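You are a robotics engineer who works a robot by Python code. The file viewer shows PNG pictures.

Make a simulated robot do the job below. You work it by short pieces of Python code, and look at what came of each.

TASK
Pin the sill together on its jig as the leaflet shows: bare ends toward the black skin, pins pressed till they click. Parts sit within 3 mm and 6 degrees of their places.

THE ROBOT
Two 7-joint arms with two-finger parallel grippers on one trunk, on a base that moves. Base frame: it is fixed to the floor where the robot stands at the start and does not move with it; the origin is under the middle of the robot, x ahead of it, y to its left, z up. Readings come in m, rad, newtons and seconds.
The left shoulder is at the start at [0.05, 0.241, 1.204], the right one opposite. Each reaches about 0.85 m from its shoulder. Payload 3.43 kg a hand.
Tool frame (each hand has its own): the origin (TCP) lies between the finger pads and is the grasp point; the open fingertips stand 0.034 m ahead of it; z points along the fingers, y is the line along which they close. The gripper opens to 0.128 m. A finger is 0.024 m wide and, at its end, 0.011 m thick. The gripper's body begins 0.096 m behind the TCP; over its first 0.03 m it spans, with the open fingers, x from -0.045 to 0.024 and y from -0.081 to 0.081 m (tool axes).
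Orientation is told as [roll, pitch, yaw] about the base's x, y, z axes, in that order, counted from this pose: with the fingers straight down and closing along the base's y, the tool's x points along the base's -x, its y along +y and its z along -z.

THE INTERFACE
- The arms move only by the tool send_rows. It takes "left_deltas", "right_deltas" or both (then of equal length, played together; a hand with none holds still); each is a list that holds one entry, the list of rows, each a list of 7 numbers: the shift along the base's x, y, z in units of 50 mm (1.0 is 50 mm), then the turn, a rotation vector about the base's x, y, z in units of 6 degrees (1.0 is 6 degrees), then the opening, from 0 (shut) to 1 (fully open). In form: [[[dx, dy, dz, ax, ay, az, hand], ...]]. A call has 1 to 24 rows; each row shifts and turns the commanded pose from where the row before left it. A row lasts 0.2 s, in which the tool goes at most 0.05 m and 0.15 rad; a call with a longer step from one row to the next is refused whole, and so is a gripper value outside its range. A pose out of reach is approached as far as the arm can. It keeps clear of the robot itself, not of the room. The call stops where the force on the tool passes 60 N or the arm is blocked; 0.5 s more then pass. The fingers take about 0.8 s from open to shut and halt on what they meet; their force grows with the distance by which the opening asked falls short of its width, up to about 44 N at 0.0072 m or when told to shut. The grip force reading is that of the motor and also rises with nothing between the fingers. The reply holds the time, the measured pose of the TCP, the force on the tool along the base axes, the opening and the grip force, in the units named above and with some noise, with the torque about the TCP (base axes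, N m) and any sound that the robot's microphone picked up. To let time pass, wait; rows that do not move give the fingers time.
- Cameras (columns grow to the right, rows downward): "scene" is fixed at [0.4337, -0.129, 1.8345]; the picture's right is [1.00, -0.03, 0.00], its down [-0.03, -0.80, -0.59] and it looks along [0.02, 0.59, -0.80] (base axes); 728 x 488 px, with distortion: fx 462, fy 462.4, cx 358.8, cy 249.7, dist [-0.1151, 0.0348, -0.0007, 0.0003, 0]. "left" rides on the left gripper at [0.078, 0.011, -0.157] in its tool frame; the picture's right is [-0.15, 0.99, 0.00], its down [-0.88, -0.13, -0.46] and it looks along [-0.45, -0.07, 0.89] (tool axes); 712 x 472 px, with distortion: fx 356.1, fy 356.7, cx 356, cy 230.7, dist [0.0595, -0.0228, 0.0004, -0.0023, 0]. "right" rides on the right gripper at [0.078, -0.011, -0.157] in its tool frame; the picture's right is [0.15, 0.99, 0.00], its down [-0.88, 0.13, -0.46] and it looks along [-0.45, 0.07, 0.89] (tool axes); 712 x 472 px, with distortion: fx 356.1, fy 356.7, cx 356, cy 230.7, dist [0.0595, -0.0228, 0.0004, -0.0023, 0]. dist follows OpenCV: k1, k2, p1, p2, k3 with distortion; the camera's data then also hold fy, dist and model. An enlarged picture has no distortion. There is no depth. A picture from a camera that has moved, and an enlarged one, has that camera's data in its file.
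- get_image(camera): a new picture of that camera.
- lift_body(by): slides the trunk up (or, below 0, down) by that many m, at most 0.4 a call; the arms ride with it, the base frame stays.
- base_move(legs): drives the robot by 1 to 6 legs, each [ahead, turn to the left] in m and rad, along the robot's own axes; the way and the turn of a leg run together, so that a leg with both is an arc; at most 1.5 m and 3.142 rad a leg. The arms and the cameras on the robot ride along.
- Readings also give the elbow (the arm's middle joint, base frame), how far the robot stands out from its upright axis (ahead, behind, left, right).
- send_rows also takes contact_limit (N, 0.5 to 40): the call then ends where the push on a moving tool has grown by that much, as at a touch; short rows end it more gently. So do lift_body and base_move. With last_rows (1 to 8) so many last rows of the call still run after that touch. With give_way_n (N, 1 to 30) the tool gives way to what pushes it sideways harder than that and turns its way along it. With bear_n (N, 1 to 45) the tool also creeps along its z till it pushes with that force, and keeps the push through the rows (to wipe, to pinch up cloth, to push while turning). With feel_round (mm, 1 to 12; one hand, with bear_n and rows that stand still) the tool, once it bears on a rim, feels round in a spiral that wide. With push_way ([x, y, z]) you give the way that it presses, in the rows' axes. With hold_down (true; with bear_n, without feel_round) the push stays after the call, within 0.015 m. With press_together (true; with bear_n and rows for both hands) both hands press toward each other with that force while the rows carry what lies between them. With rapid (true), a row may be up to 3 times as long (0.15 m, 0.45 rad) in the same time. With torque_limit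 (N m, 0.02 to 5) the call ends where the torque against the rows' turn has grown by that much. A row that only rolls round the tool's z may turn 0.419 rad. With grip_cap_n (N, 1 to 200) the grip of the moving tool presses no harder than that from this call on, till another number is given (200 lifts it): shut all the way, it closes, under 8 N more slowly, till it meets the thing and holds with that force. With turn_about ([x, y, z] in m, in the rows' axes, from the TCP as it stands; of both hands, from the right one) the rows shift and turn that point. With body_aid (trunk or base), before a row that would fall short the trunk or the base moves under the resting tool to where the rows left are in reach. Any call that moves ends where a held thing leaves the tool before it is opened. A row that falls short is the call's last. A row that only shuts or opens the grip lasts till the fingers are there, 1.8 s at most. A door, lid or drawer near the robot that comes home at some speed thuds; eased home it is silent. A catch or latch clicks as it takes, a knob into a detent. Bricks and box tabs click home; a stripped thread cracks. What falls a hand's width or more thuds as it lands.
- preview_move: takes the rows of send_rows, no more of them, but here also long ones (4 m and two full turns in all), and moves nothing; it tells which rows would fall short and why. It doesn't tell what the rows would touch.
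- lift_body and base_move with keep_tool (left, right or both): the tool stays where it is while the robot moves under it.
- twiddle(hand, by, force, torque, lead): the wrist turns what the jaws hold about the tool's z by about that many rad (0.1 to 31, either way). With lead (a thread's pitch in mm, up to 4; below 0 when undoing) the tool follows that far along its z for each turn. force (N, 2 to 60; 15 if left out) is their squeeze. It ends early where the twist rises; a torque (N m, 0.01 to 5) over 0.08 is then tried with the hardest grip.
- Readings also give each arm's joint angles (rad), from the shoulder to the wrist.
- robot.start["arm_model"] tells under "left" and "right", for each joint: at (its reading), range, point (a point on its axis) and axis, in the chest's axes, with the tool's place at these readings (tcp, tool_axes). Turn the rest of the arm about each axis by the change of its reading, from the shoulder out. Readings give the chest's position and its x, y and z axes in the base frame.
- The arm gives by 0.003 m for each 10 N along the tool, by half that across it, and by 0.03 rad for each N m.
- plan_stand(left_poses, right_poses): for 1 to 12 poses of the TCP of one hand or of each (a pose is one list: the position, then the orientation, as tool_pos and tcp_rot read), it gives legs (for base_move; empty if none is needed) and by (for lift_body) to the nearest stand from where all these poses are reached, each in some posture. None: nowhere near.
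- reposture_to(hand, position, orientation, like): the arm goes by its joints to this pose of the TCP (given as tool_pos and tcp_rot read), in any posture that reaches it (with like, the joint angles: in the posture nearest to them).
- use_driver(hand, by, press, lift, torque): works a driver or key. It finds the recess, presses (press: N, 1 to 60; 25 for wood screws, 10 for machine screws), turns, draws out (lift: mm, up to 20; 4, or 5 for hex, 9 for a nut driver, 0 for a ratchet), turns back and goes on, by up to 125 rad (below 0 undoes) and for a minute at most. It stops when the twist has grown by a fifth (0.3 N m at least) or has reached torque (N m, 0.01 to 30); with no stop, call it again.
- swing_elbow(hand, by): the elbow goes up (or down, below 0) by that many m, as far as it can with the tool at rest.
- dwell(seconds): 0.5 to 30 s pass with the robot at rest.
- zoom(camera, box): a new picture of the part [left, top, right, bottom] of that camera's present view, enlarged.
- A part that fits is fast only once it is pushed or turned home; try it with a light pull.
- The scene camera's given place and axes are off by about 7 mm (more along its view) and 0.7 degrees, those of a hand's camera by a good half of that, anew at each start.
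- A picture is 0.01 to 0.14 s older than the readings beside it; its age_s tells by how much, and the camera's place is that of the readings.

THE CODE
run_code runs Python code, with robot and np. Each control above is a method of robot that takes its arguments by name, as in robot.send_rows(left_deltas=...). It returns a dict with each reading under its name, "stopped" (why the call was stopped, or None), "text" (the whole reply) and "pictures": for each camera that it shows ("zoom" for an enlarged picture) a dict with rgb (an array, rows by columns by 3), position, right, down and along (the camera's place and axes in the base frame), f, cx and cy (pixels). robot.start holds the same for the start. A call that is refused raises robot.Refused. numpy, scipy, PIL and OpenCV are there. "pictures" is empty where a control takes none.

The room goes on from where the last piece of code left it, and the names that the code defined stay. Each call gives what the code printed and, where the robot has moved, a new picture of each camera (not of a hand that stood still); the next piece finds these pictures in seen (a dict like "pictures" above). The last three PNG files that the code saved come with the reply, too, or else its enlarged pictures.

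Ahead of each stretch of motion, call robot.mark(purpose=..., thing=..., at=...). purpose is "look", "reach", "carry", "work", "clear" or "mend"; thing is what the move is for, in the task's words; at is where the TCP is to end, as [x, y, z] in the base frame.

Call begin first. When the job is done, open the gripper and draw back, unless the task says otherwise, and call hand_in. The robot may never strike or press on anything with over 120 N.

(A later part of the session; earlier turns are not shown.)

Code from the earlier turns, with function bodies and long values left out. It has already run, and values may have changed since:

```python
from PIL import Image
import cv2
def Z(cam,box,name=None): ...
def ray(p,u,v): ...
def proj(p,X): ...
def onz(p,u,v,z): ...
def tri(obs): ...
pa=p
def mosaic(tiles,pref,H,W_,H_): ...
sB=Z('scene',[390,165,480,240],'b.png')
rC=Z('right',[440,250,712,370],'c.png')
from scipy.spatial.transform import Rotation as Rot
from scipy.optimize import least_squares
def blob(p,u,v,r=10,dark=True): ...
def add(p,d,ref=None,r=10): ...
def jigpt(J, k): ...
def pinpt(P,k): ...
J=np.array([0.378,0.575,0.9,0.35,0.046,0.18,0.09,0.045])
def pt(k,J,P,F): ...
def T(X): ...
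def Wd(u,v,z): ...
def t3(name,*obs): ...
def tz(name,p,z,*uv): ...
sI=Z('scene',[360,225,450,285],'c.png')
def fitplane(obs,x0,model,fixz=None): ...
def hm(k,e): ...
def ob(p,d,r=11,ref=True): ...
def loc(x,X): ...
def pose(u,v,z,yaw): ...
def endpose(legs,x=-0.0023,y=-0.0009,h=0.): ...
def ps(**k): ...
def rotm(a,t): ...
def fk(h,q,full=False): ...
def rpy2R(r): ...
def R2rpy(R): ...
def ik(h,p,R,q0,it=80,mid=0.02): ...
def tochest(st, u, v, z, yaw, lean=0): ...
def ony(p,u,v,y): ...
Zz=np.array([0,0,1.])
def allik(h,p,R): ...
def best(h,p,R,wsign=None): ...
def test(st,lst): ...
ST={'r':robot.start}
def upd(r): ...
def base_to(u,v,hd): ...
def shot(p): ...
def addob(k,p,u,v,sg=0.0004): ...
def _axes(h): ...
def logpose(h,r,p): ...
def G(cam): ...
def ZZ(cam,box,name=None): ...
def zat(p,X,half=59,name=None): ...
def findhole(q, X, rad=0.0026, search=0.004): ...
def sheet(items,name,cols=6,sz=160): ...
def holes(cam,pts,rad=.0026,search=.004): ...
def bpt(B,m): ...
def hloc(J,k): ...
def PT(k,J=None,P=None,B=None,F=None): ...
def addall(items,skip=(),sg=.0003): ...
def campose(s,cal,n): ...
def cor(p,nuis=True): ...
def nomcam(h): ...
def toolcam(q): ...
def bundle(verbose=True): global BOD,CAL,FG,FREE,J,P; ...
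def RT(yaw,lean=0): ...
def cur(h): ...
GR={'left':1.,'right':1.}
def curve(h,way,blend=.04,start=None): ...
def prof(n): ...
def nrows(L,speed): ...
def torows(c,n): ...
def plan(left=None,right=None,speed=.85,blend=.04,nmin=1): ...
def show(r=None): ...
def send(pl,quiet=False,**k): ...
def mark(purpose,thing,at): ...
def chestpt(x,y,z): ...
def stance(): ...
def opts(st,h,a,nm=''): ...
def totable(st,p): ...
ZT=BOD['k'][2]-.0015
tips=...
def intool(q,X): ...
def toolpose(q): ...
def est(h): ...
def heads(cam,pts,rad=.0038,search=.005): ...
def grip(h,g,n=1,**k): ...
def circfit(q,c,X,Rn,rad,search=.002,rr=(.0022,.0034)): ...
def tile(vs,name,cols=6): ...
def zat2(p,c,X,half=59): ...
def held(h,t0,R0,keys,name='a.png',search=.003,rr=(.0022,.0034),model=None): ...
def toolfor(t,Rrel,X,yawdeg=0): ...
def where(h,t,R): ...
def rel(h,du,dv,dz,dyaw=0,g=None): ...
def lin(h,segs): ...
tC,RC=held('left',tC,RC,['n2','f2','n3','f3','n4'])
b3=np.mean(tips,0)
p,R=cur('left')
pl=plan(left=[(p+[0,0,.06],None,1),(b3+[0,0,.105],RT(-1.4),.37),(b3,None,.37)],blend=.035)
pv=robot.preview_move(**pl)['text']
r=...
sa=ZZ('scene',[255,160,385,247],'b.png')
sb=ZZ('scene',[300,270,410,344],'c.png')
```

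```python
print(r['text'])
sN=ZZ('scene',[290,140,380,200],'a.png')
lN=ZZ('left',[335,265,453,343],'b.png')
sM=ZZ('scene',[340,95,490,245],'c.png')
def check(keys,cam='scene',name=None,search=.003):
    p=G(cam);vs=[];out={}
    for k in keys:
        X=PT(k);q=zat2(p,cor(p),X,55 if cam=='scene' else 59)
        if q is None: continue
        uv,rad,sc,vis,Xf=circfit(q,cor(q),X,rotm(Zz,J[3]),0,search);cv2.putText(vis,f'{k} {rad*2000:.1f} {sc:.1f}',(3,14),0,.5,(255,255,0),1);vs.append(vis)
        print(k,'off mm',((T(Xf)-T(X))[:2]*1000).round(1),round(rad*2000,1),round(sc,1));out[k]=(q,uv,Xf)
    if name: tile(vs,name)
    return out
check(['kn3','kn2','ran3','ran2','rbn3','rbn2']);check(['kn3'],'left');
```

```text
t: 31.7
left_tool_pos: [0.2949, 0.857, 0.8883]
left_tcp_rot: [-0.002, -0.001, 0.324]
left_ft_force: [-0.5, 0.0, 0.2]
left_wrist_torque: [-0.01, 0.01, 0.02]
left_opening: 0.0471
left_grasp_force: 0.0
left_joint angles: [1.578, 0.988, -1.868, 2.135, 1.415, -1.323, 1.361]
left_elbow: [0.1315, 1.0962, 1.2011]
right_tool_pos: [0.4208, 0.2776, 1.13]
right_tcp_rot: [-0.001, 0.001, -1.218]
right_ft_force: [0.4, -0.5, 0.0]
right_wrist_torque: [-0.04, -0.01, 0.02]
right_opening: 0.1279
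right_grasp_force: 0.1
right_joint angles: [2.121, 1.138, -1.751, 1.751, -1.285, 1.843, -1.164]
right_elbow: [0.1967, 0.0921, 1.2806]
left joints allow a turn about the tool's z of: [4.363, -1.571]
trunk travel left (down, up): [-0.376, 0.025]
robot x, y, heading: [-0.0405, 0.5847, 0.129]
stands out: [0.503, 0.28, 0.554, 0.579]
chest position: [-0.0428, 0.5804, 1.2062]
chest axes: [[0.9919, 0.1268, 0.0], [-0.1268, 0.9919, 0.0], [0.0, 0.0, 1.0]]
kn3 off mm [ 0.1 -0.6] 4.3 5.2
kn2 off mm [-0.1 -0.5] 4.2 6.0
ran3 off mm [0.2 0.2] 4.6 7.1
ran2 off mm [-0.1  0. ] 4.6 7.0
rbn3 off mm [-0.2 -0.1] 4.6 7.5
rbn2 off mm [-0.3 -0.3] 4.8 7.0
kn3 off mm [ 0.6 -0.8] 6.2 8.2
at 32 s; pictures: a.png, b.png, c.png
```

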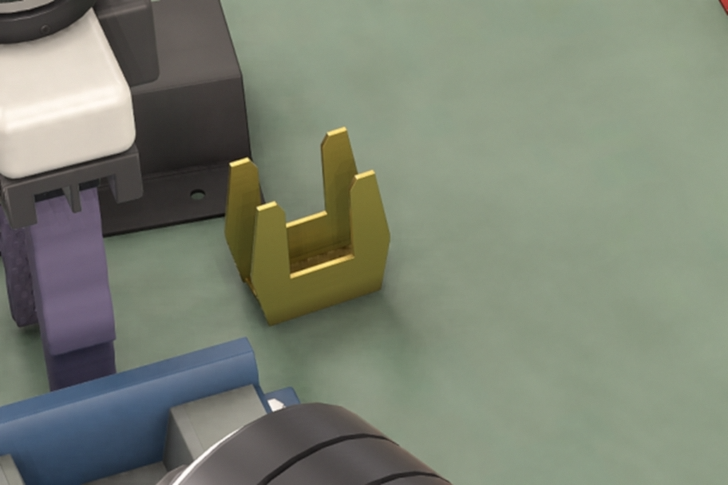

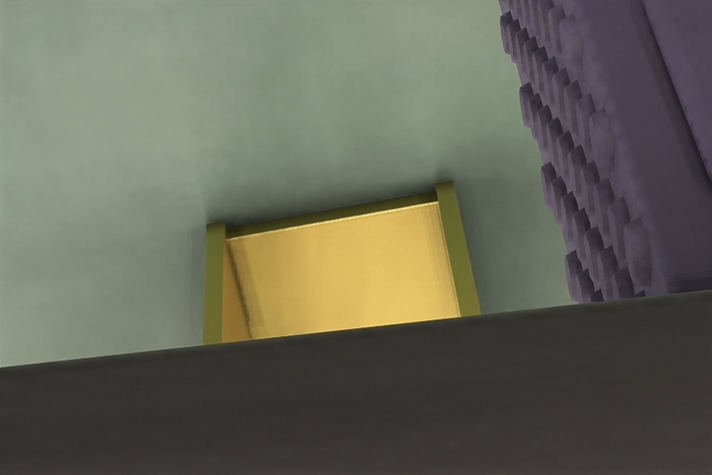

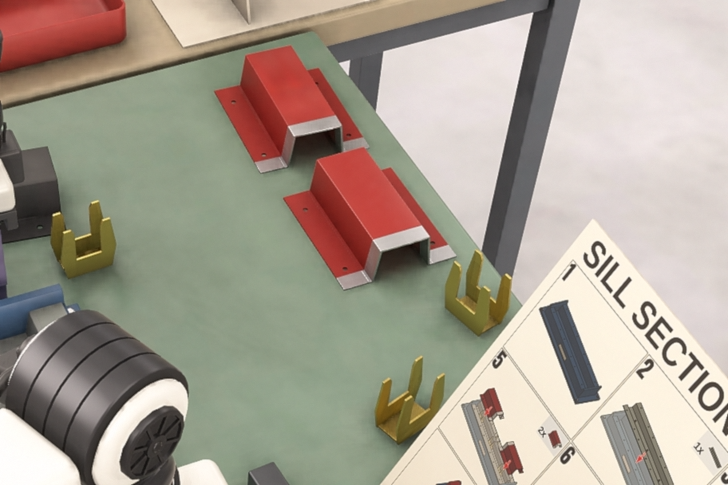

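```python
BT=np.array([[-.0194,.01315,.0587],[.0194,.01315,.0587],[-.0194,-.01315,.0587],[.0194,-.01315,.0587]])
def fitbr(obs,x0):
    # obs: (model point, picture, u, v); x: u,v,yaw in table frame
    def res(x):
        return np.concatenate([(proj(cor(q),bpt(np.r_[Wd(x[0],x[1],ZT),J[3]+x[2]],m))[0]-[u,v])/q['f']/.0005 for m,q,u,v in obs])
    s=least_squares(res,x0,x_scale=.001);print(s.x[:2],np.degrees(s.x[2]).round(2),s.fun.round(1));return s.x
B3=fitbr([(BT[i],sN,*uv) for i,uv in enumerate([(240,162),(337,131),(267,207),(365,174)])],[.1,.29,0])
tz('base',lN,ZT,(207,225),(451,181))
B1=fitbr([(BT[i],sB,*uv) for i,uv in enumerate([(286,304),(351,259),(330,340),(394,294)])],[.3,.01,.3])
B2=fitbr([(BT[i],sB,*uv) for i,uv in enumerate([(471,44),(531,93),(428,68),(487,119)])],[.42,.1,-1.3])
```

```text
[0.1123 0.3018] 3.36 [ 0.  -0.  -0.3  0.1  0.3 -0.5 -0.1  0.4]
base [[0.091, 0.2858, 0.8496], [0.0893, 0.3135, 0.8496]]
[0.3059 0.0078] 18.18 [-0.5 -0.3 -0.6  0.1  0.2 -0.1  0.9  0.3]
[0.4233 0.1002] -76.26 [ 0.1  0.1 -0.1  0.3 -0.2  0.2  0.1 -0.5]
at 32 s; pictures: none, as the robot has not moved
```

```python
g=Wd(.1126,.3014,.8885);R3=RT(3.4)
mark('mend','the first brass bracket, found farther out',g)
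r=send(plan(left=[(g+R3[:,0]*.055+[0,0,.003],R3,.37),(g,None,None)],speed=.6,blend=.03))
q=ZZ('left',[285,140,445,290],'a.png')
```

```text
left T [0.1136 0.2991 0.8897] rpy [0.29 0.17 3.23] F [-0.1, 0.9, -0.3] M [-0.03, -0.01, -0.01] open 0.0471 0.1 q [ 1.58  0.88 -1.83  1.74  1.53 -1.32  1.14]
right T [-0.0655 -0.2962  1.1302] rpy [ -0.06   0.06 -89.7 ] F [-0.1, -0.2, -0.1] M [0.01, 0.01, 0.02] open 0.1279 0.0 q [ 2.12  1.14 -1.75  1.75 -1.28  1.85 -1.16]
t: 33.2 | left joints allow a turn about the tool's z of: [4.014, -1.745]
at 33 s; pictures: scene, left, a.png
```

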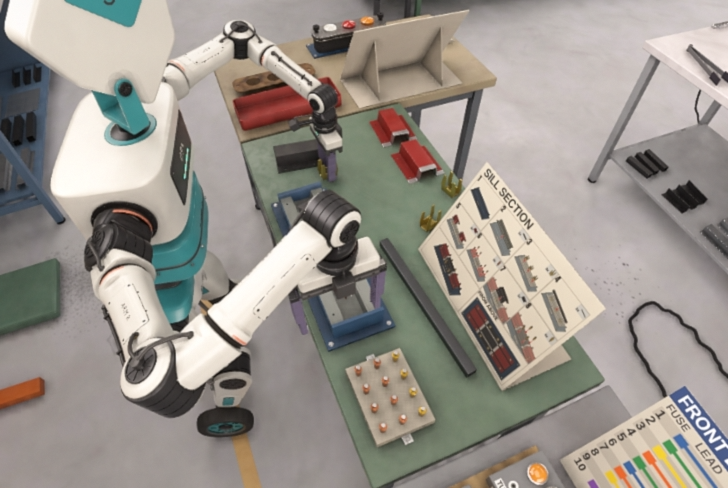

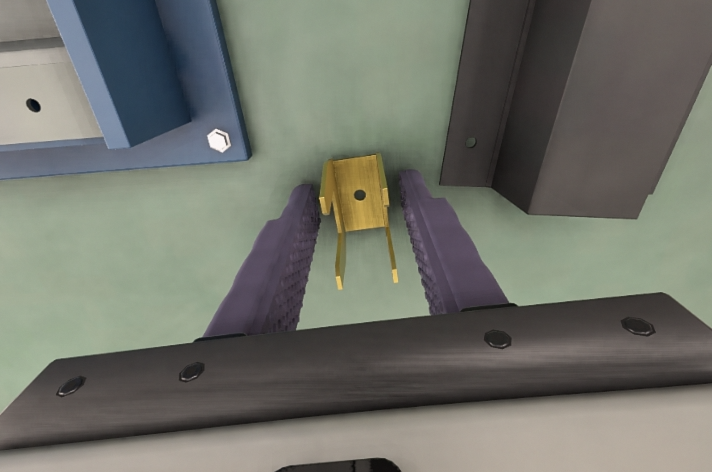

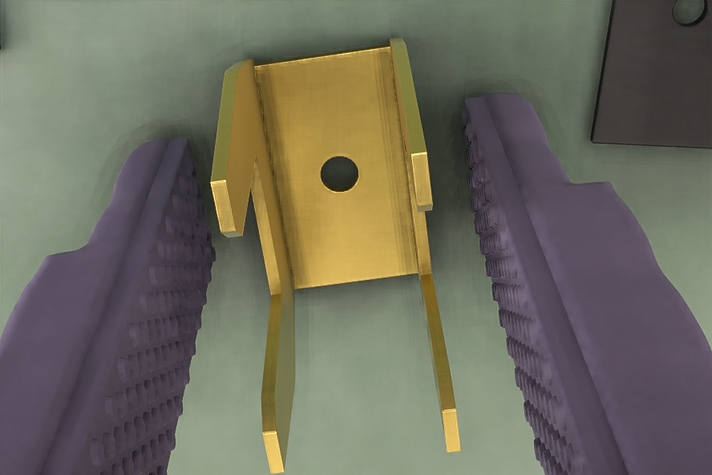

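```python
grip('left',.15)
def brheld(h='left',z0=.0398,name='a.png'):
    p=G(h);X=np.array([0,0,z0-.002]);q=zat2(p,toolcam(p),X)
    uv,rad,sc,vis,Xf=circfit(q,toolcam(q),X,np.eye(3),0,.0035,(.0028,.0042))
    print('hole in tool',Xf,'dia',round(rad*2000,2),sc)
    q=ZZ(h,[285,140,445,290]);im=q['rgb'].copy()
    for m in BT:
        u,v=proj(toolcam(q),[Xf[0]-m[0],Xf[1]+m[1],z0-m[2]])[0];cv2.drawMarker(im,(int(round(u)),int(round(v))),(255,0,0),cv2.MARKER_CROSS,9,1)
    im[:200,:200]=vis;Image.fromarray(im).save(name);return Xf,q
Xf,q=brheld()
```

```text
left T [0.1133 0.2991 0.8894] rpy [0.29 0.11 3.23] F [0.7, 0.0, 0.0] M [0.03, 0.01, -0.02] open 0.0271 35.4 q [ 1.58  0.88 -1.83  1.74  1.53 -1.32  1.14]
right T [-0.0656 -0.2961  1.1301] rpy [ -0.06   0.06 -89.7 ] F [0.4, -0.3, -0.2] M [-0.03, 0.0, 0.0] open 0.1279 0.1 q [ 2.12  1.14 -1.75  1.75 -1.28  1.85 -1.16]
t: 34.0 | left joints allow a turn about the tool's z of: [4.014, -1.745]
hole in tool [-0.0006 -0.0001  0.0378] dia 6.96 18.01820379461951
at 34 s; pictures: scene, left, a.png
```

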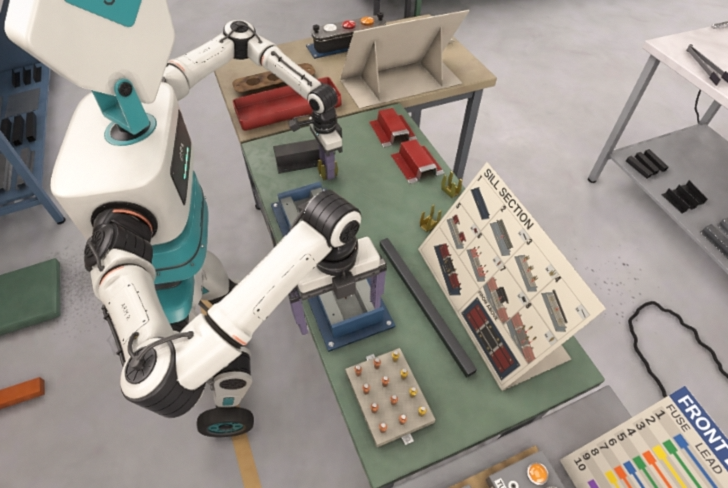

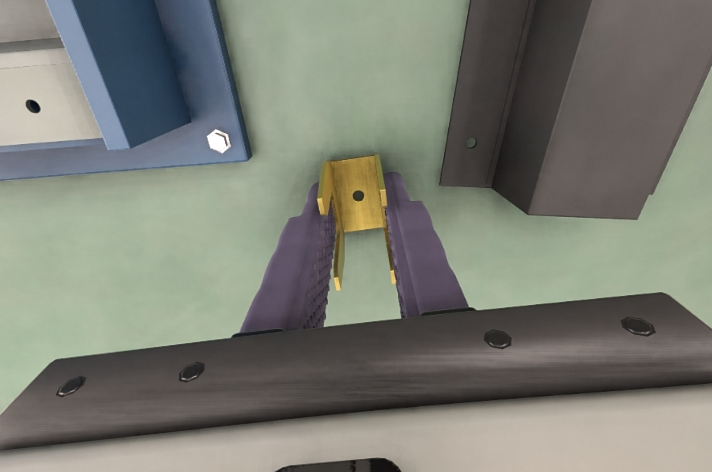

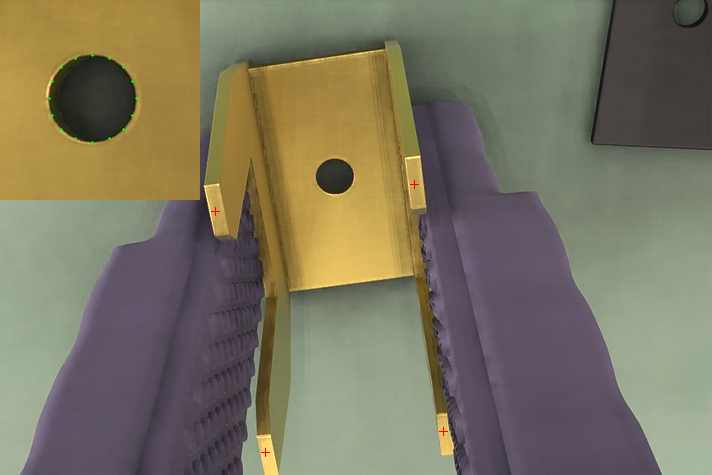

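```python
ZF=J[2]+.0015;ZFL=ZF-.0255
def seejig(h,keys,z=None,name='a.png',search=.0035,drop=9.):
    """pose of the channel (top of flanges) in the tool frame, from holes in this hand's picture"""
    z=ZF if z is None else z
    p=G(h);tp,tR=toolpose(p);R0=tR.T@rotm(Zz,J[3]);t0=tR.T@(Wd(0,0,z)-tp);obs=[];vs=[]
    for k in keys:
        m=np.array(hloc(J,k));X=t0+R0@m;q=zat2(p,toolcam(p),X)
        if q is None: continue
        uv,rad,sc,vis,_=circfit(q,toolcam(q),X,R0,0,search,(.0023,.0031));cv2.putText(vis,f'{k} {rad*2000:.1f} {sc:.1f}',(3,14),0,.5,(255,255,0),1);vs.append(vis)
        if sc>drop: obs.append((m,toolcam(q),uv))
    def res(x):
        R=Rot.from_rotvec(x[3:]).as_matrix()@R0;t=Rot.from_rotvec(x[3:]).as_matrix()@t0+x[:3]
        return np.r_[np.concatenate([(proj(c,t+R@m)[0]-uv)/c['f']/.0004 for m,c,uv in obs]),x/[.0015,.0015,.001,.002,.002,.003]]
    s=least_squares(res,np.zeros(6),x_scale=.001,loss='soft_l1',f_scale=2);dR=Rot.from_rotvec(s.x[3:]).as_matrix();t=dR@t0+s.x[:3];R=dR@R0
    tile(vs,name);print('jig seen off (tool axes) mm',(s.x[:3]*1000).round(1),'deg',np.degrees(s.x[3:]).round(2),'res',s.fun[:-6].round(1))
    return t,R
def injig(tj,Rj,X): return Rj.T@(np.array(X)-tj)
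p,R=cur('left');Rp=RT(0);tgt=Wd(0,.14,ZFL+.018)-Rp@np.r_[Xf[:2],.0398]
mark('carry','the first brass bracket',tgt-[0,0,.018])
r=send(plan(left=[(np.r_[p[:2],.985],None,None),(np.r_[tgt[:2],.985],Rp,None),(tgt,None,None)],blend=.03,speed=.75))
tj,Rj=seejig('left',['n4','n5','f4','f5','n3','f3'])
Xf,q=brheld(name='b.png');print('hole over',injig(tj,Rj,Xf),np.degrees(R2rpy(Rj.T)))
```

```text
left T [-0.0013  0.1421  0.9327] rpy [-0.06  0.    0.37] F [-0.5, 0.4, -0.1] M [0.01, -0.03, 0.0] open 0.0271 35.1 q [ 1.66  0.5  -1.78  1.95  1.58 -1.38  1.67]
right T [-0.0655 -0.2961  1.1302] rpy [ -0.06   0.06 -89.7 ] F [0.1, 0.1, -1.0] M [-0.03, -0.01, -0.02] open 0.1279 0.1 q [ 2.12  1.14 -1.75  1.75 -1.28  1.85 -1.16]
t: 36.8 | left joints allow a turn about the tool's z of: [4.538, -1.222]
jig seen off (tool axes) mm [-0.4  0.3 -0.3] deg [-0.03  0.06  0.11] res [ 0.1 -0.2 -0.2 -0.1  0.3  0.1 -0.2  0.3]
hole in tool [-0.0006 -0.0001  0.0378] dia 7.04 16.28444424629922
hole over [-0.001   0.1416 -0.0078] [-0.1784 -0.0235  0.4233]
at 37 s; pictures: scene, left, a.png, b.png
```

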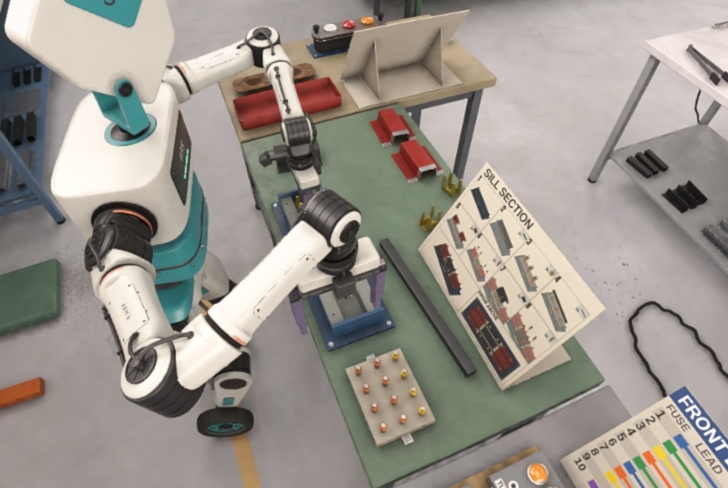

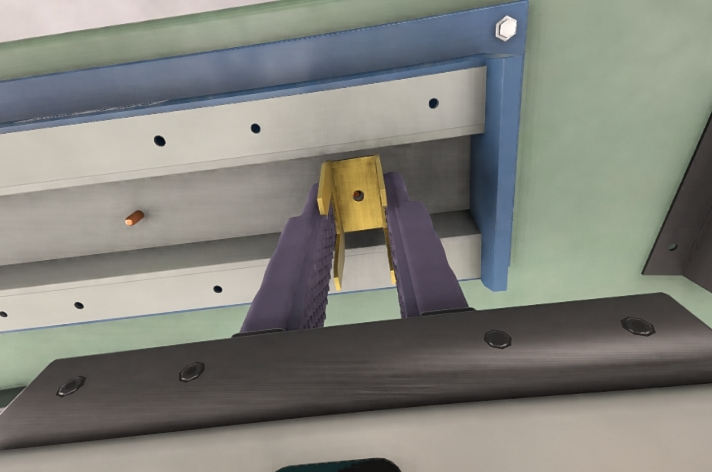

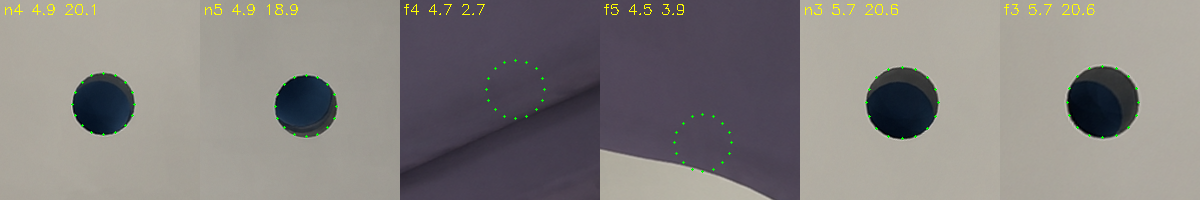

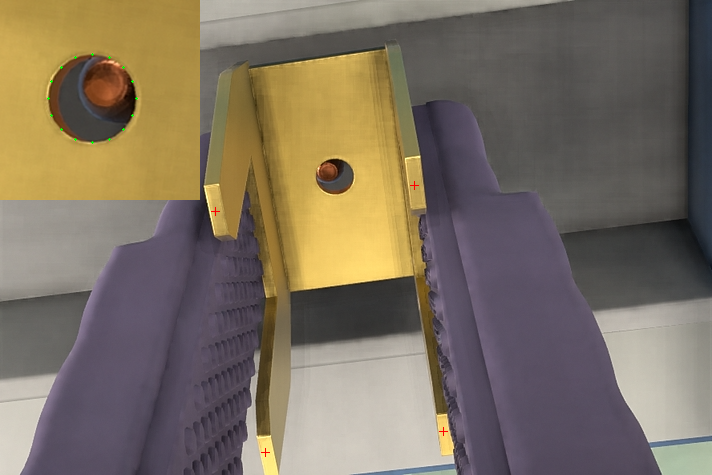

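```python
r=send(lin('left',[(.001,-.0016,-.002,-.4,2,None),(0,0,-.012,0,4,None),(0,0,-.005,0,3,None)]),contact_limit=4)
tj,Rj=seejig('left',['n4','n5','n3','f3'])
q=ZZ('left',[285,140,445,290],'b.png');print('base at',injig(tj,Rj,np.r_[Xf[:2],.0398]),np.degrees(R2rpy(Rj.T)))
```

```text
STOPPED: stopped in row 9 (left hand): the force on the tool changed by as much as was asked; the commanded pose now lies on the row's line, as far along as the tool got
left T [-0.0005  0.1384  0.9154] rpy [ 0.   -0.06 -0.09] F [-0.3, 0.4, 0.9] M [-0.01, 0.02, 0.0] open 0.0271 35.5 q [ 1.62  0.49 -1.8   1.93  1.54 -1.36  1.66]
right T [-0.0656 -0.2962  1.1301] rpy [ -0.06   0.06 -89.7 ] F [-0.2, -0.2, 0.2] M [0.02, 0.0, -0.01] open 0.1279 0.0 q [ 2.12  1.14 -1.75  1.75 -1.28  1.85 -1.16]
t: 39.3 | left joints allow a turn about the tool's z of: [4.538, -1.222] | stopped in row 9 (left hand): the force on the tool changed by as much as was asked; the commanded pose now lies on the row's line, as far along as the tool got
jig seen off (tool axes) mm [0.7 0.2 0.7] deg [-0.    0.04 -0.02] res [-0.2  0.1 -0.  -0.   0.2 -0.3  0.   0.3]
base at [-0.0001  0.1396 -0.0261] [-0.1913 -0.0117 -0.061 ]
at 39 s; pictures: scene, left, a.png, b.png
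```

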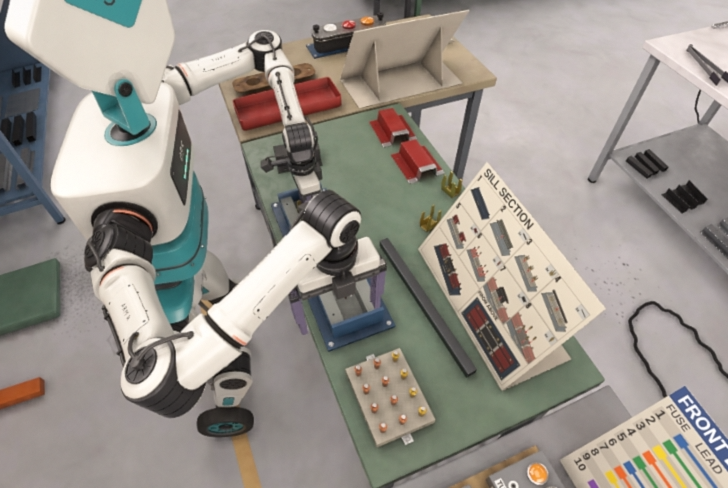

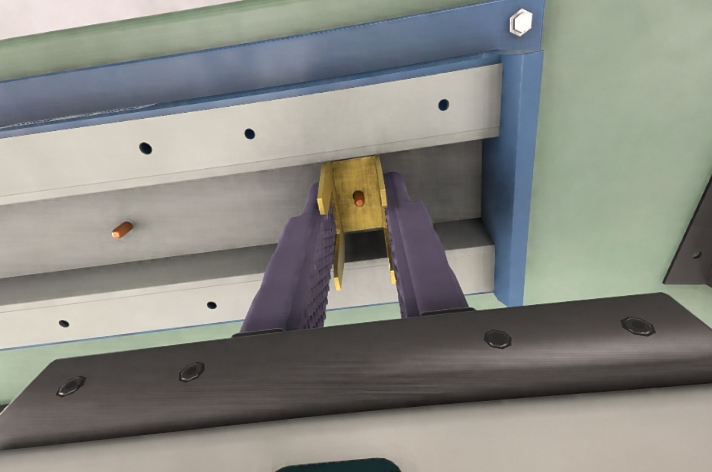

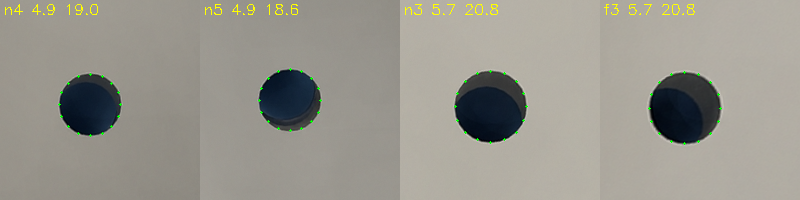

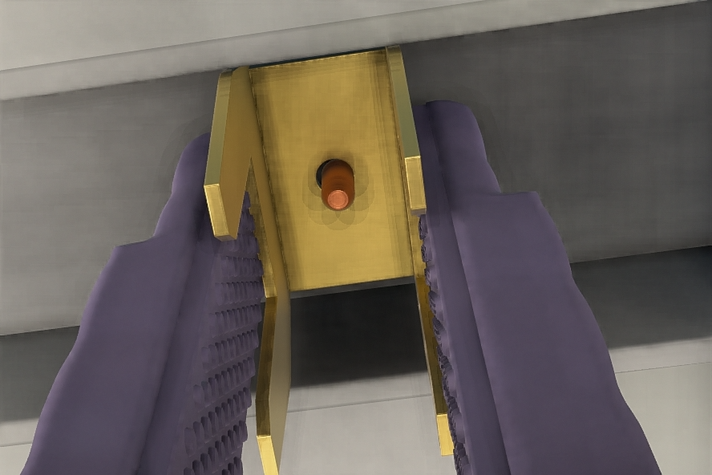

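```python
BL=t3('leaf BL',(sI,468,194),(rC,617,238))
sL=ZZ('scene',[440,150,530,210],'a.png');sQ=ZZ('scene',[460,330,560,397],'b.png');sR=ZZ('scene',[280,215,400,335],'c.png')
BR=onz(cor(pa),335,459,BL[2]);print('BR',T(BR))
e=(BR-BL)/np.linalg.norm(BR-BL)
o,d=ray(cor(pa),304,28);TL=o+d*((BL-o)@e)/(d@e);print('TL',T(TL))
o,d=ray(cor(pa),536,306);TR=o+d*((BR-o)@e)/(d@e);print('TR',T(TR))
pr,Rr=cur('right');im=sR['rgb'].copy()
def box(im,c,p,R,x0,x1,y0,y1,z0,z1,col):
    C=np.array([[x,y,z] for x in(x0,x1) for y in(y0,y1) for z in(z0,z1)]);uv=proj(c,C@R.T+p)
    for i in range(8):
        for b in(1,2,4):
            if not i&b: cv2.line(im,tuple(np.int32(uv[i].round())),tuple(np.int32(uv[i|b].round())),col,1)
box(im,cor(sR),pr,Rr,-.024,.024,-.081,.081,-.096,-.155,(255,0,0));Image.fromarray(im).resize((1456,970)).save('c.png')
```

```text
leaf BL [ 0.2368 -0.0596  0.8556] [array([0.1, 0.1]), array([ 0.1, -0. ])]
BR [ 0.2376 -0.48    0.8556]
TL [ 0.3892 -0.0593  1.113 ]
TR [ 0.3872 -0.4797  1.1135]
at 39 s; pictures: a.png, b.png, c.png
```

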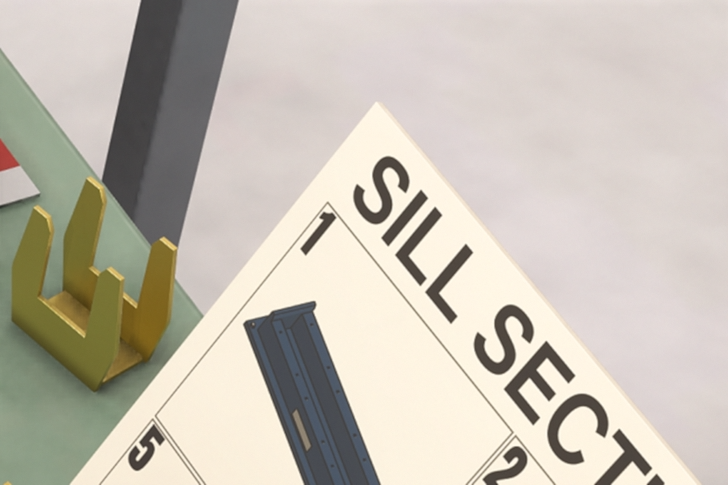

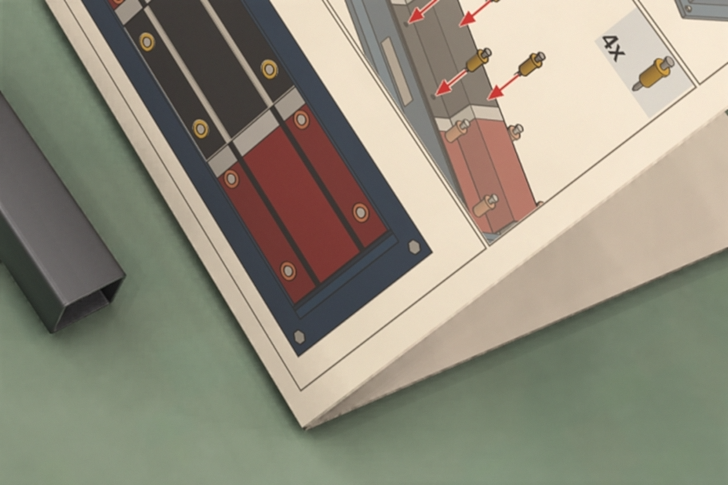

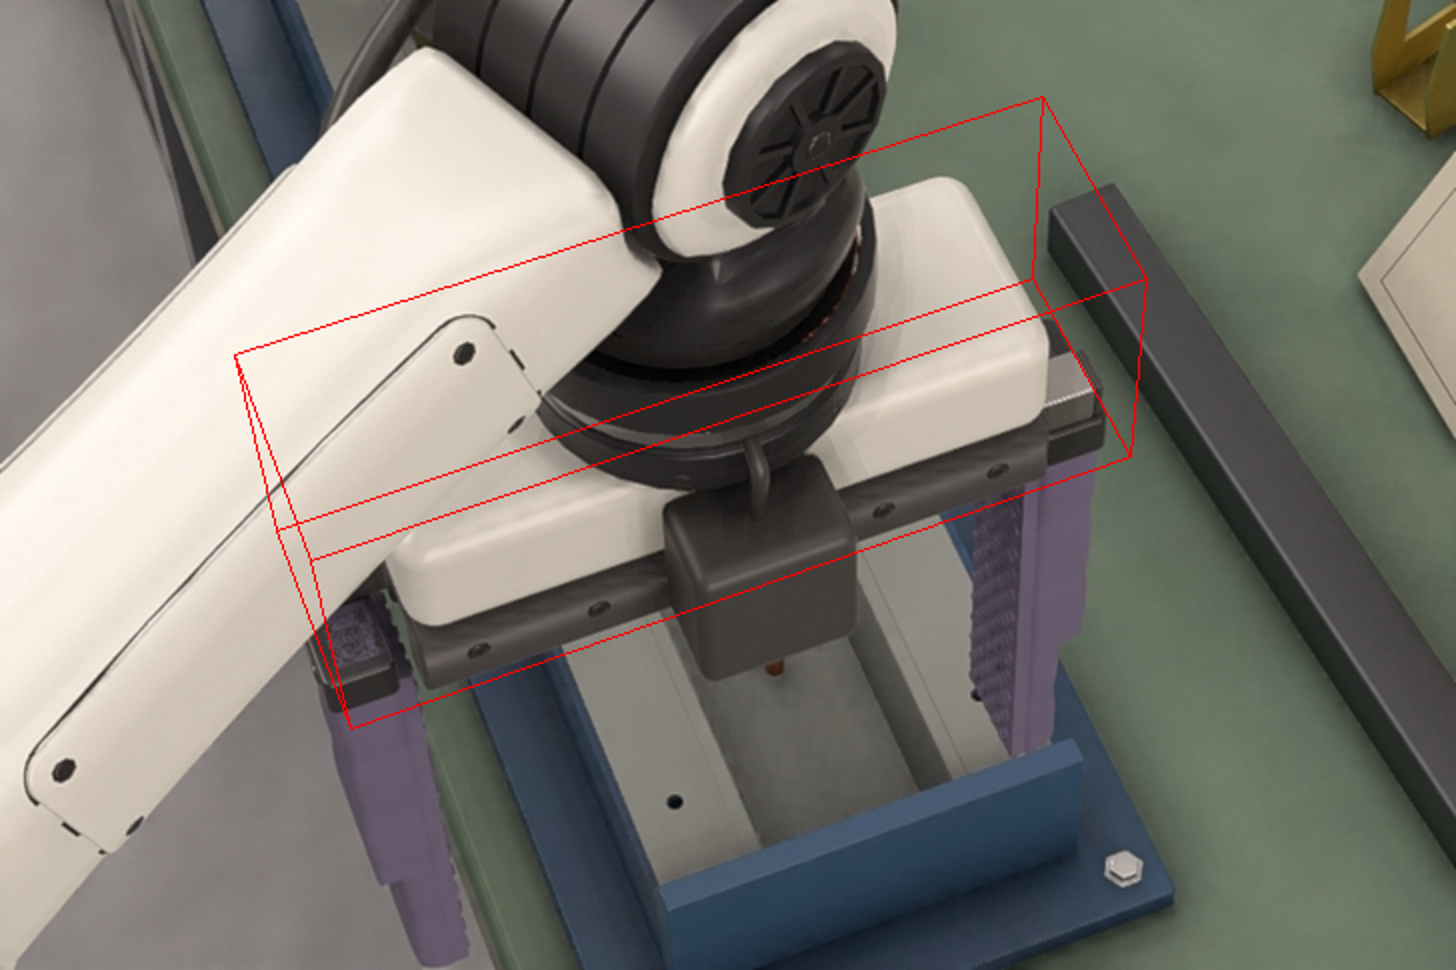

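```python
def ps(**k):
    r=robot.plan_stand(**k)
    if r.get('legs') is None: return None
    x,y,h=endpose(r['legs'],*ST['r']['robot x, y, heading']);return T([x,y,0])[:2].round(3).tolist(),float(round(np.degrees(h-J[3]),1)),r['by']
def pose(u,v,z,yaw): return [float(x) for x in Wd(u,v,z)]+[0,0,float(J[3]+np.radians(yaw))]
print(ps(left_poses=[pose(.4233,.1,.889,-76),pose(.384,.421,.9,-93),pose(.386,.243,.9,-90),pose(0,0,.915,0),pose(0,-.14,.95,90)],right_poses=[pose(.175,-.25,.89,-90)]))
for u in(.40,.44,.48):
  for ur in(.15,.2,.25,.3):
    print(u,ur,ps(left_poses=[pose(u,.25,.9,-90)],right_poses=[pose(ur,-.25,.89,-90)]))
```

```text
None
0.4 0.15 ([-0.265, 0.044], -12.5, 0.0)
0.4 0.2 ([-0.265, 0.044], -12.5, 0.0)
0.4 0.25 ([0.663, 0.068], -12.5, 0.0)
0.4 0.3 ([0.663, 0.068], -12.5, 0.0)
0.44 0.15 ([0.63, -0.078], -12.5, -0.2)
0.44 0.2 ([0.663, 0.068], -12.5, 0.0)
0.44 0.25 ([0.663, 0.068], -12.5, 0.0)
0.44 0.3 ([0.663, 0.068], -12.5, 0.0)
0.48 0.15 ([0.589, 0.084], -12.5, -0.2)
0.48 0.2 ([0.663, 0.068], -12.5, 0.0)
0.48 0.25 ([0.663, 0.068], -12.5, 0.0)
0.48 0.3 ([0.663, 0.068], -12.5, 0.0)
at 39 s; pictures: scene
```

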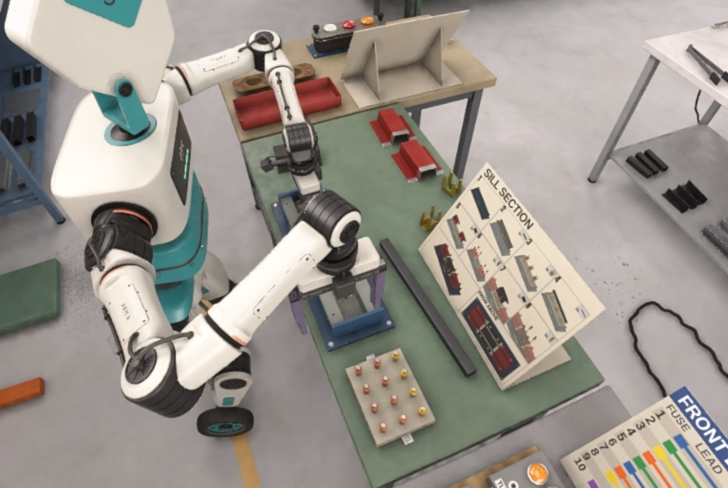

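```python
A_=dict(b2=pose(.4233,.1,.889,-76),ra=pose(.384,.421,.9,-93),rb=pose(.386,.243,.9,-90),p0=pose(0,0,.915,0),pm=pose(0,-.14,.915,0),pm90=pose(0,-.14,.95,90),b1=pose(.306,.008,.889,18))
for s in(['b2'],['ra'],['rb'],['b1'],['b2','ra'],['b2','pm'],['b2','p0'],['ra','pm90'],['b2','ra','pm90'],['b2','ra','p0'],['b1','b2','p0','pm']):
    print(s,ps(left_poses=[A_[k] for k in s]))
for u in(.38,.41,.44,.47):
    print(u,[ps(left_poses=[pose(u,v,.9,-90)]) for v in(.1,.2,.3,.4)])
ZZ('scene',[80,190,320,450],'a.png');
```

```text
['b2'] ([-0.322, 0.133], -72.5, -0.1)
['ra'] ([-0.346, 0.369], -72.5, 0.0)
['rb'] ([-0.322, 0.133], -72.5, 0.0)
['b1'] ([-0.338, 0.06], -42.5, 0.0)
['b2', 'ra'] ([-0.305, 0.207], -72.6, -0.2)
['b2', 'pm'] ([-0.322, 0.133], -72.5, 0.0)
['b2', 'p0'] ([-0.322, 0.133], -72.5, -0.2)
['ra', 'pm90'] ([-0.322, 0.133], -42.5, 0.0)
['b2', 'ra', 'pm90'] ([-0.305, 0.207], -72.6, -0.2)
['b2', 'ra', 'p0'] ([-0.305, 0.207], -72.6, -0.2)
['b1', 'b2', 'p0', 'pm'] ([-0.322, 0.133], -72.5, -0.2)
0.38 [([-0.322, 0.133], -72.5, 0.0), ([-0.322, 0.133], -72.5, 0.0), ([-0.322, 0.133], -42.5, 0.0), ([-0.322, 0.133], -42.5, 0.0)]
0.41 [([-0.322, 0.133], -72.5, 0.0), ([-0.322, 0.133], -72.5, 0.0), ([-0.289, 0.28], -72.5, -0.2), ([-0.289, 0.28], -72.5, -0.2)]
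0.44 [([-0.322, 0.133], -72.5, 0.0), ([-0.322, 0.133], -72.5, 0.0), ([-0.289, 0.28], -72.5, -0.2), ([-0.289, 0.28], -72.5, -0.2)]
0.47 [([0.663, 0.068], -12.5, 0.0), ([0.663, 0.068], -12.5, 0.0), ([0.663, 0.068], -12.5, 0.0), ([0.663, 0.068], -12.5, 0.0)]
at 39 s; pictures: scene, a.png
```

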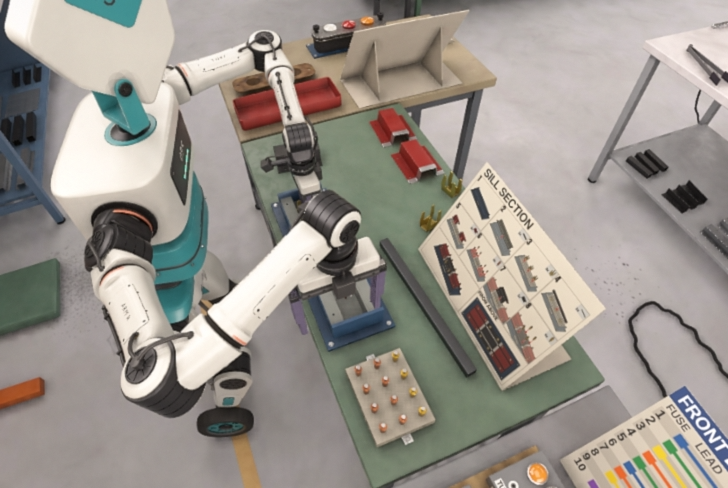

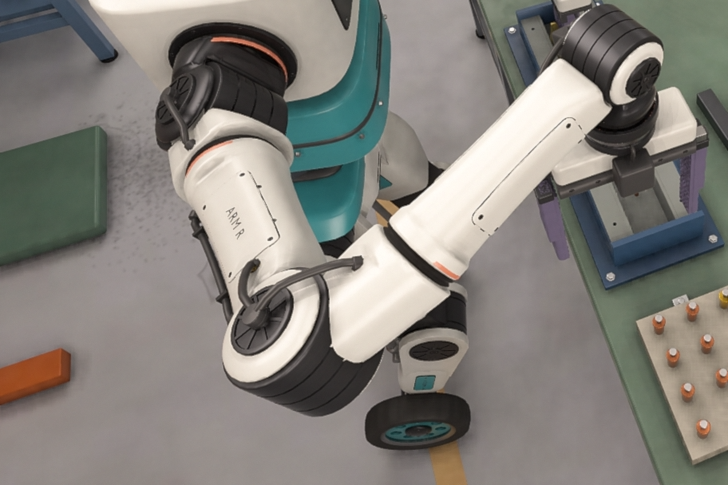

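```python
def meas(h):
    r=ST['r'];return np.array(r[h+'_tool_pos']),rpy2R(r[h+'_tcp_rot'])
CMD={h:meas(h) for h in('left','right')}
def cur(h): return CMD[h][0].copy(),CMD[h][1].copy()
def resync(hs=('left','right')):
    for h in hs: CMD[h]=meas(h)
def show(r=None,hs=('left','right')):
    r=r or ST['r']
    for h in hs:
        p,R=meas(h);e=np.degrees(R2rpy(rotm(Zz,-J[3])@R))
        print(h,'T',T(p),'rpy',e.round(2),'F',r[h+'_ft_force'],'M',r[h+'_wrist_torque'],'open',r[h+'_opening'],r[h+'_grasp_force'],'q',np.round(r[h+'_joint angles'],2))
    ex=[l for l in r['text'].split('\n') if not l.startswith(('left_','right_','trunk','robot x','stands','chest','left joints','right joints','stopped in'))];print(' | '.join(ex))
def send(pl,quiet=False,**k):
    n=len(next(iter(pl.values()))[0])
    for i in range(0,n,24):
        r=upd(robot.send_rows(**{a:[b[0][i:i+24]] for a,b in pl.items()},**k))
        for a,b in pl.items():
            h=a[:-7];rows=np.array(b[0][i:i+24]);GR[h]=float(rows[-1][6]);p,R=CMD[h];p=p+rows[:,:3].sum(0)*.05
            for v in rows[:,3:6]: R=Rot.from_rotvec(v*np.radians(6)).as_matrix()@R
            pm,Rm=meas(h)
            if r.get('stopped') or 'bear_n' in k or np.linalg.norm(pm-p)>.005: CMD[h]=(pm,Rm)
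            else: CMD[h]=(p+.35*(pm-p),Rot.from_rotvec(.35*Rot.from_matrix(Rm@R.T).as_rotvec()).as_matrix()@R)
        if r.get('stopped'): break
    if not quiet: show(hs=[a[:-7] for a in pl])
    return r
def go(pl,**k):
    n=len(next(iter(pl.values()))[0])
    if n<=24:
        pv=robot.preview_move(**pl)['text']
        if 'every row' not in pv: raise Exception(pv)
    return send(pl,**k)
def ahead(st_from,st_to,u,v,z,yaw,lean=0):
    p,R=tochest(st_to,u,v,z,yaw,lean);Rc=rotm(Zz,np.radians(st_from[2]));t=Rc@p+[st_from[0],st_from[1],st_to[3]]
    return Wd(*t),rotm(Zz,J[3])@Rc@R
stB=stance();stA=(-.300,.107,stB[2]-19.5,stB[3])
pp,RR=ahead(stB,stA,.28,.06,1.0,18,-12);print(T(pp))
mark('clear','the first brass bracket',cur('left')[0]+[0,0,.07])
grip('left',.37,2,quiet=True)
p,R=cur('left')
mark('reach','the second brass bracket',Wd(B1[0],B1[1],.89))
r=go(plan(left=[(np.r_[p[:2],1.0],None,None),(pp,RR,None)],blend=.025))
r=upd(robot.base_move(legs=[[.106,float(np.radians(-19.5))]]));resync();show();print(stance())
sO=ZZ('scene',[390,165,480,240],'a.png')
```

```text
[0.1636 0.2959 1.    ]
left T [0.1637 0.297  1.0023] rpy [-0.29 12.15 37.38] F [-0.5, -0.2, -0.3] M [0.0, -0.02, 0.02] open 0.0472 0.0 q [ 1.7   0.79 -1.69  1.35  1.87 -1.59  1.43]
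t: 42.5
left T [0.2792 0.0611 1.002 ] rpy [-0.23 12.15 18.01] F [-0.5, -0.3, 0.0] M [0.0, 0.01, 0.01] open 0.0472 0.0 q [ 1.7   0.79 -1.68  1.35  1.87 -1.6   1.43]
right T [-0.136  -0.4226  1.1303] rpy [   0.06   -0.06 -109.3 ] F [-0.2, 0.7, 0.3] M [0.01, -0.01, 0.0] open 0.1279 0.1 q [ 2.12  1.14 -1.75  1.75 -1.28  1.85 -1.16]
t: 44.6
(np.float64(-0.3004375999700906), np.float64(0.10789706365449782), np.float64(-32.1610219159518), np.float64(1.2034))
at 45 s; pictures: scene, right, left, a.png
```

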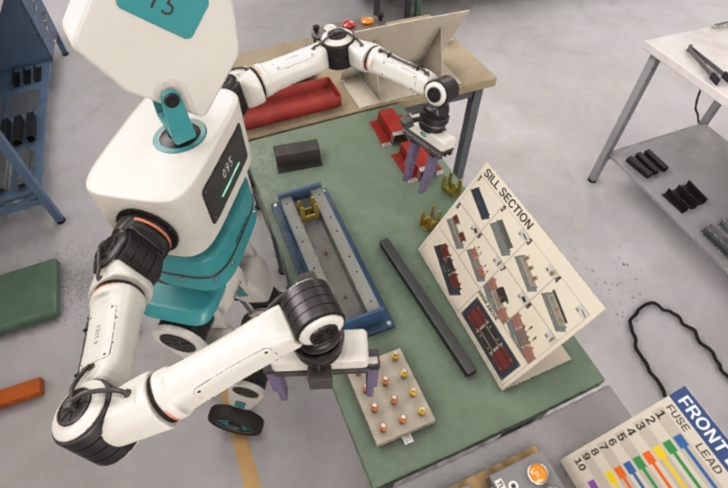

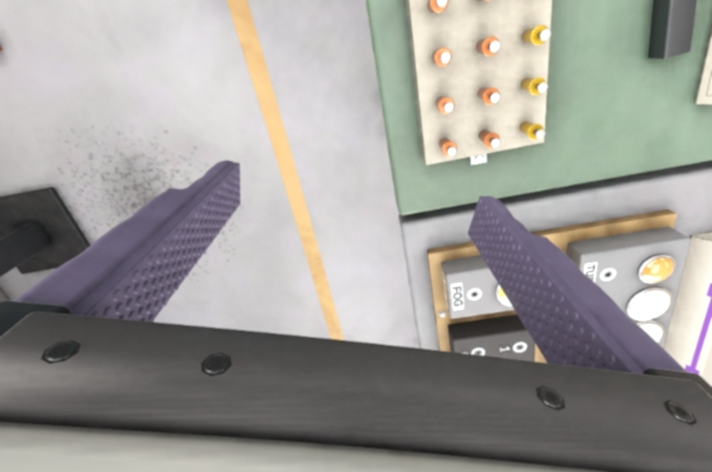

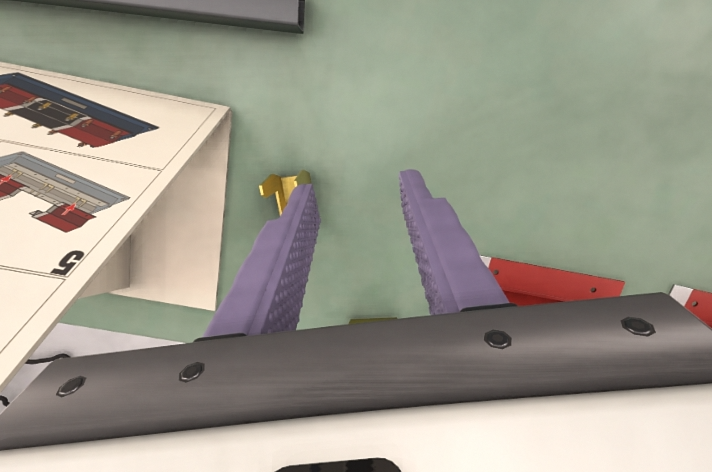

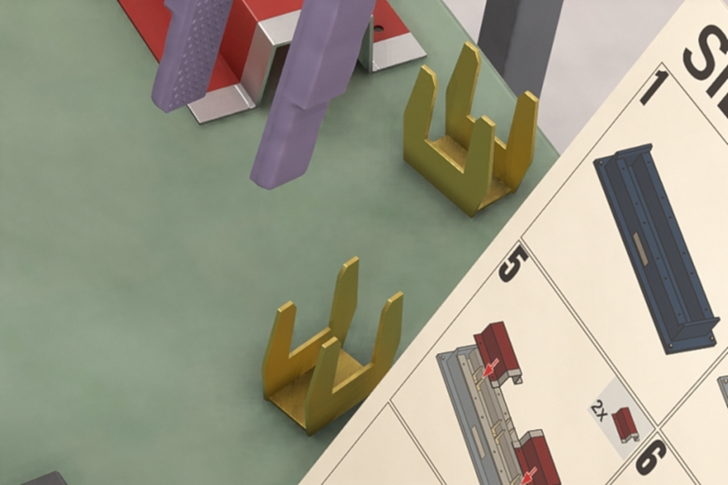

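```python
pL=G('left');logpose('left',ST['r'],pL)
q=ZZ('left',[0,60,340,400]);im=q['rgb'].copy()
for t in np.linspace(0,1,12):
    u,v=proj(cor(q),BL+(TL-BL)*t)[0];cv2.drawMarker(im,(int(u),int(v)),(255,0,0),cv2.MARKER_CROSS,7,1)
Image.fromarray(im).save('a.png')
R1=RT(np.degrees(B1[2]),-12);zt=R1[:,2]
tip=Wd(B1[0],B1[1],ZT+.014)+zt*(.007/-zt[2])+R1[:,1]*.004;g1=tip-.034*zt;print(T(g1),T(tip))
print('housing',T(np.array([g1+R1@[x,-.065,z] for x in(-.025,.025) for z in(-.096,-.14)])))
p,R=cur('left')
r=go(plan(left=[(g1+[0,0,.085],R1,.39),(g1+[0,0,.062],None,None)],blend=.02,speed=.6))
def brview(h,B,name):
    q=ZZ(h,[270,100,450,330]);im=q['rgb'].copy()
    for m in list(BT)+[[0,0,.002]]:
        u,v=proj(cor(q),bpt(np.r_[Wd(B[0],B[1],ZT),J[3]+B[2]],m))[0];cv2.drawMarker(im,(int(round(u)),int(round(v))),(255,0,0),cv2.MARKER_CROSS,9,1)
    Image.fromarray(im).save(name);return q
q=brview('left',B1,'b.png')
```

```text
[0.3099 0.0134 0.8899] [0.3032 0.0112 0.8566]
housing [[ 0.3724 -0.0345  0.9786]
 [ 0.3811 -0.0317  1.0216]
 [ 0.3259 -0.0498  0.989 ]
 [ 0.3346 -0.0469  1.032 ]]
left T [0.3091 0.0149 0.9513] rpy [-0.06 12.2  17.96] F [0.2, -0.9, 0.2] M [0.02, -0.01, -0.01] open 0.0502 0.0 q [ 1.58  0.58 -1.68  1.03  1.84 -1.54  1.31]
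t: 45.9
at 46 s; pictures: scene, left, a.png, b.png
```

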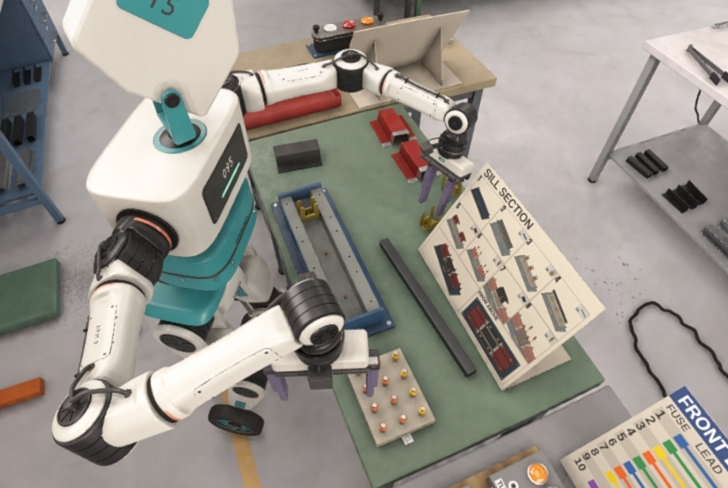

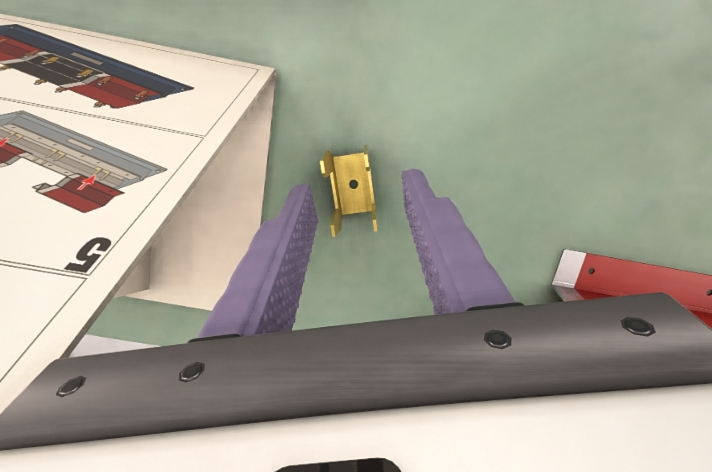

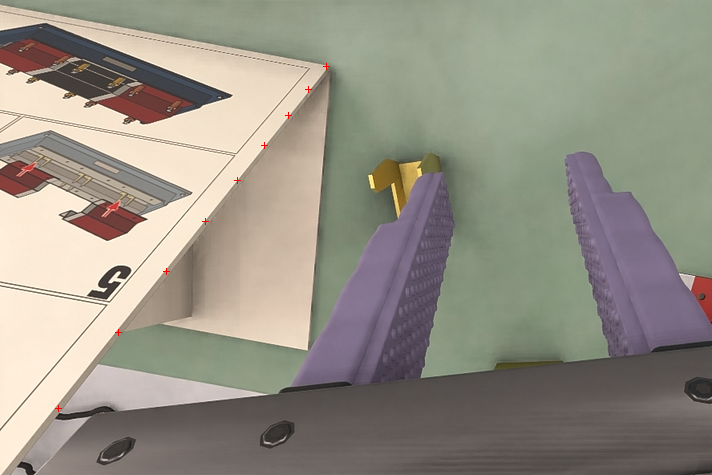

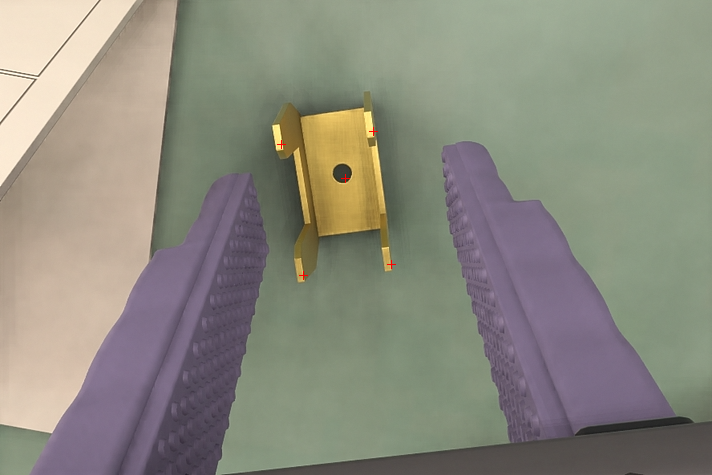

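```python
g1=g1+Wd(-.0012,-.0015,0)-Wd(0,0,0)
r=go(plan(left=[(g1,None,None)],speed=.4))
q=brview('left',B1,'b.png')
X=onz(cor(q),*blob(q,*proj(cor(q),Wd(B1[0]-.0015,B1[1]-.001,ZT+.002))[0],22),ZT+.002);print(T(X),intool(q,X))
```

```text
left T [0.3093 0.0109 0.8893] rpy [-0.23 12.2  18.01] F [0.3, -0.5, -0.2] M [-0.01, -0.01, 0.04] open 0.0502 0.0 q [ 1.5   0.56 -1.73  0.99  1.84 -1.43  1.27]
t: 47.4
[0.3057 0.0063 0.8516] [-0.0029 -0.0042  0.0384]
at 47 s; pictures: scene, left, b.png
```

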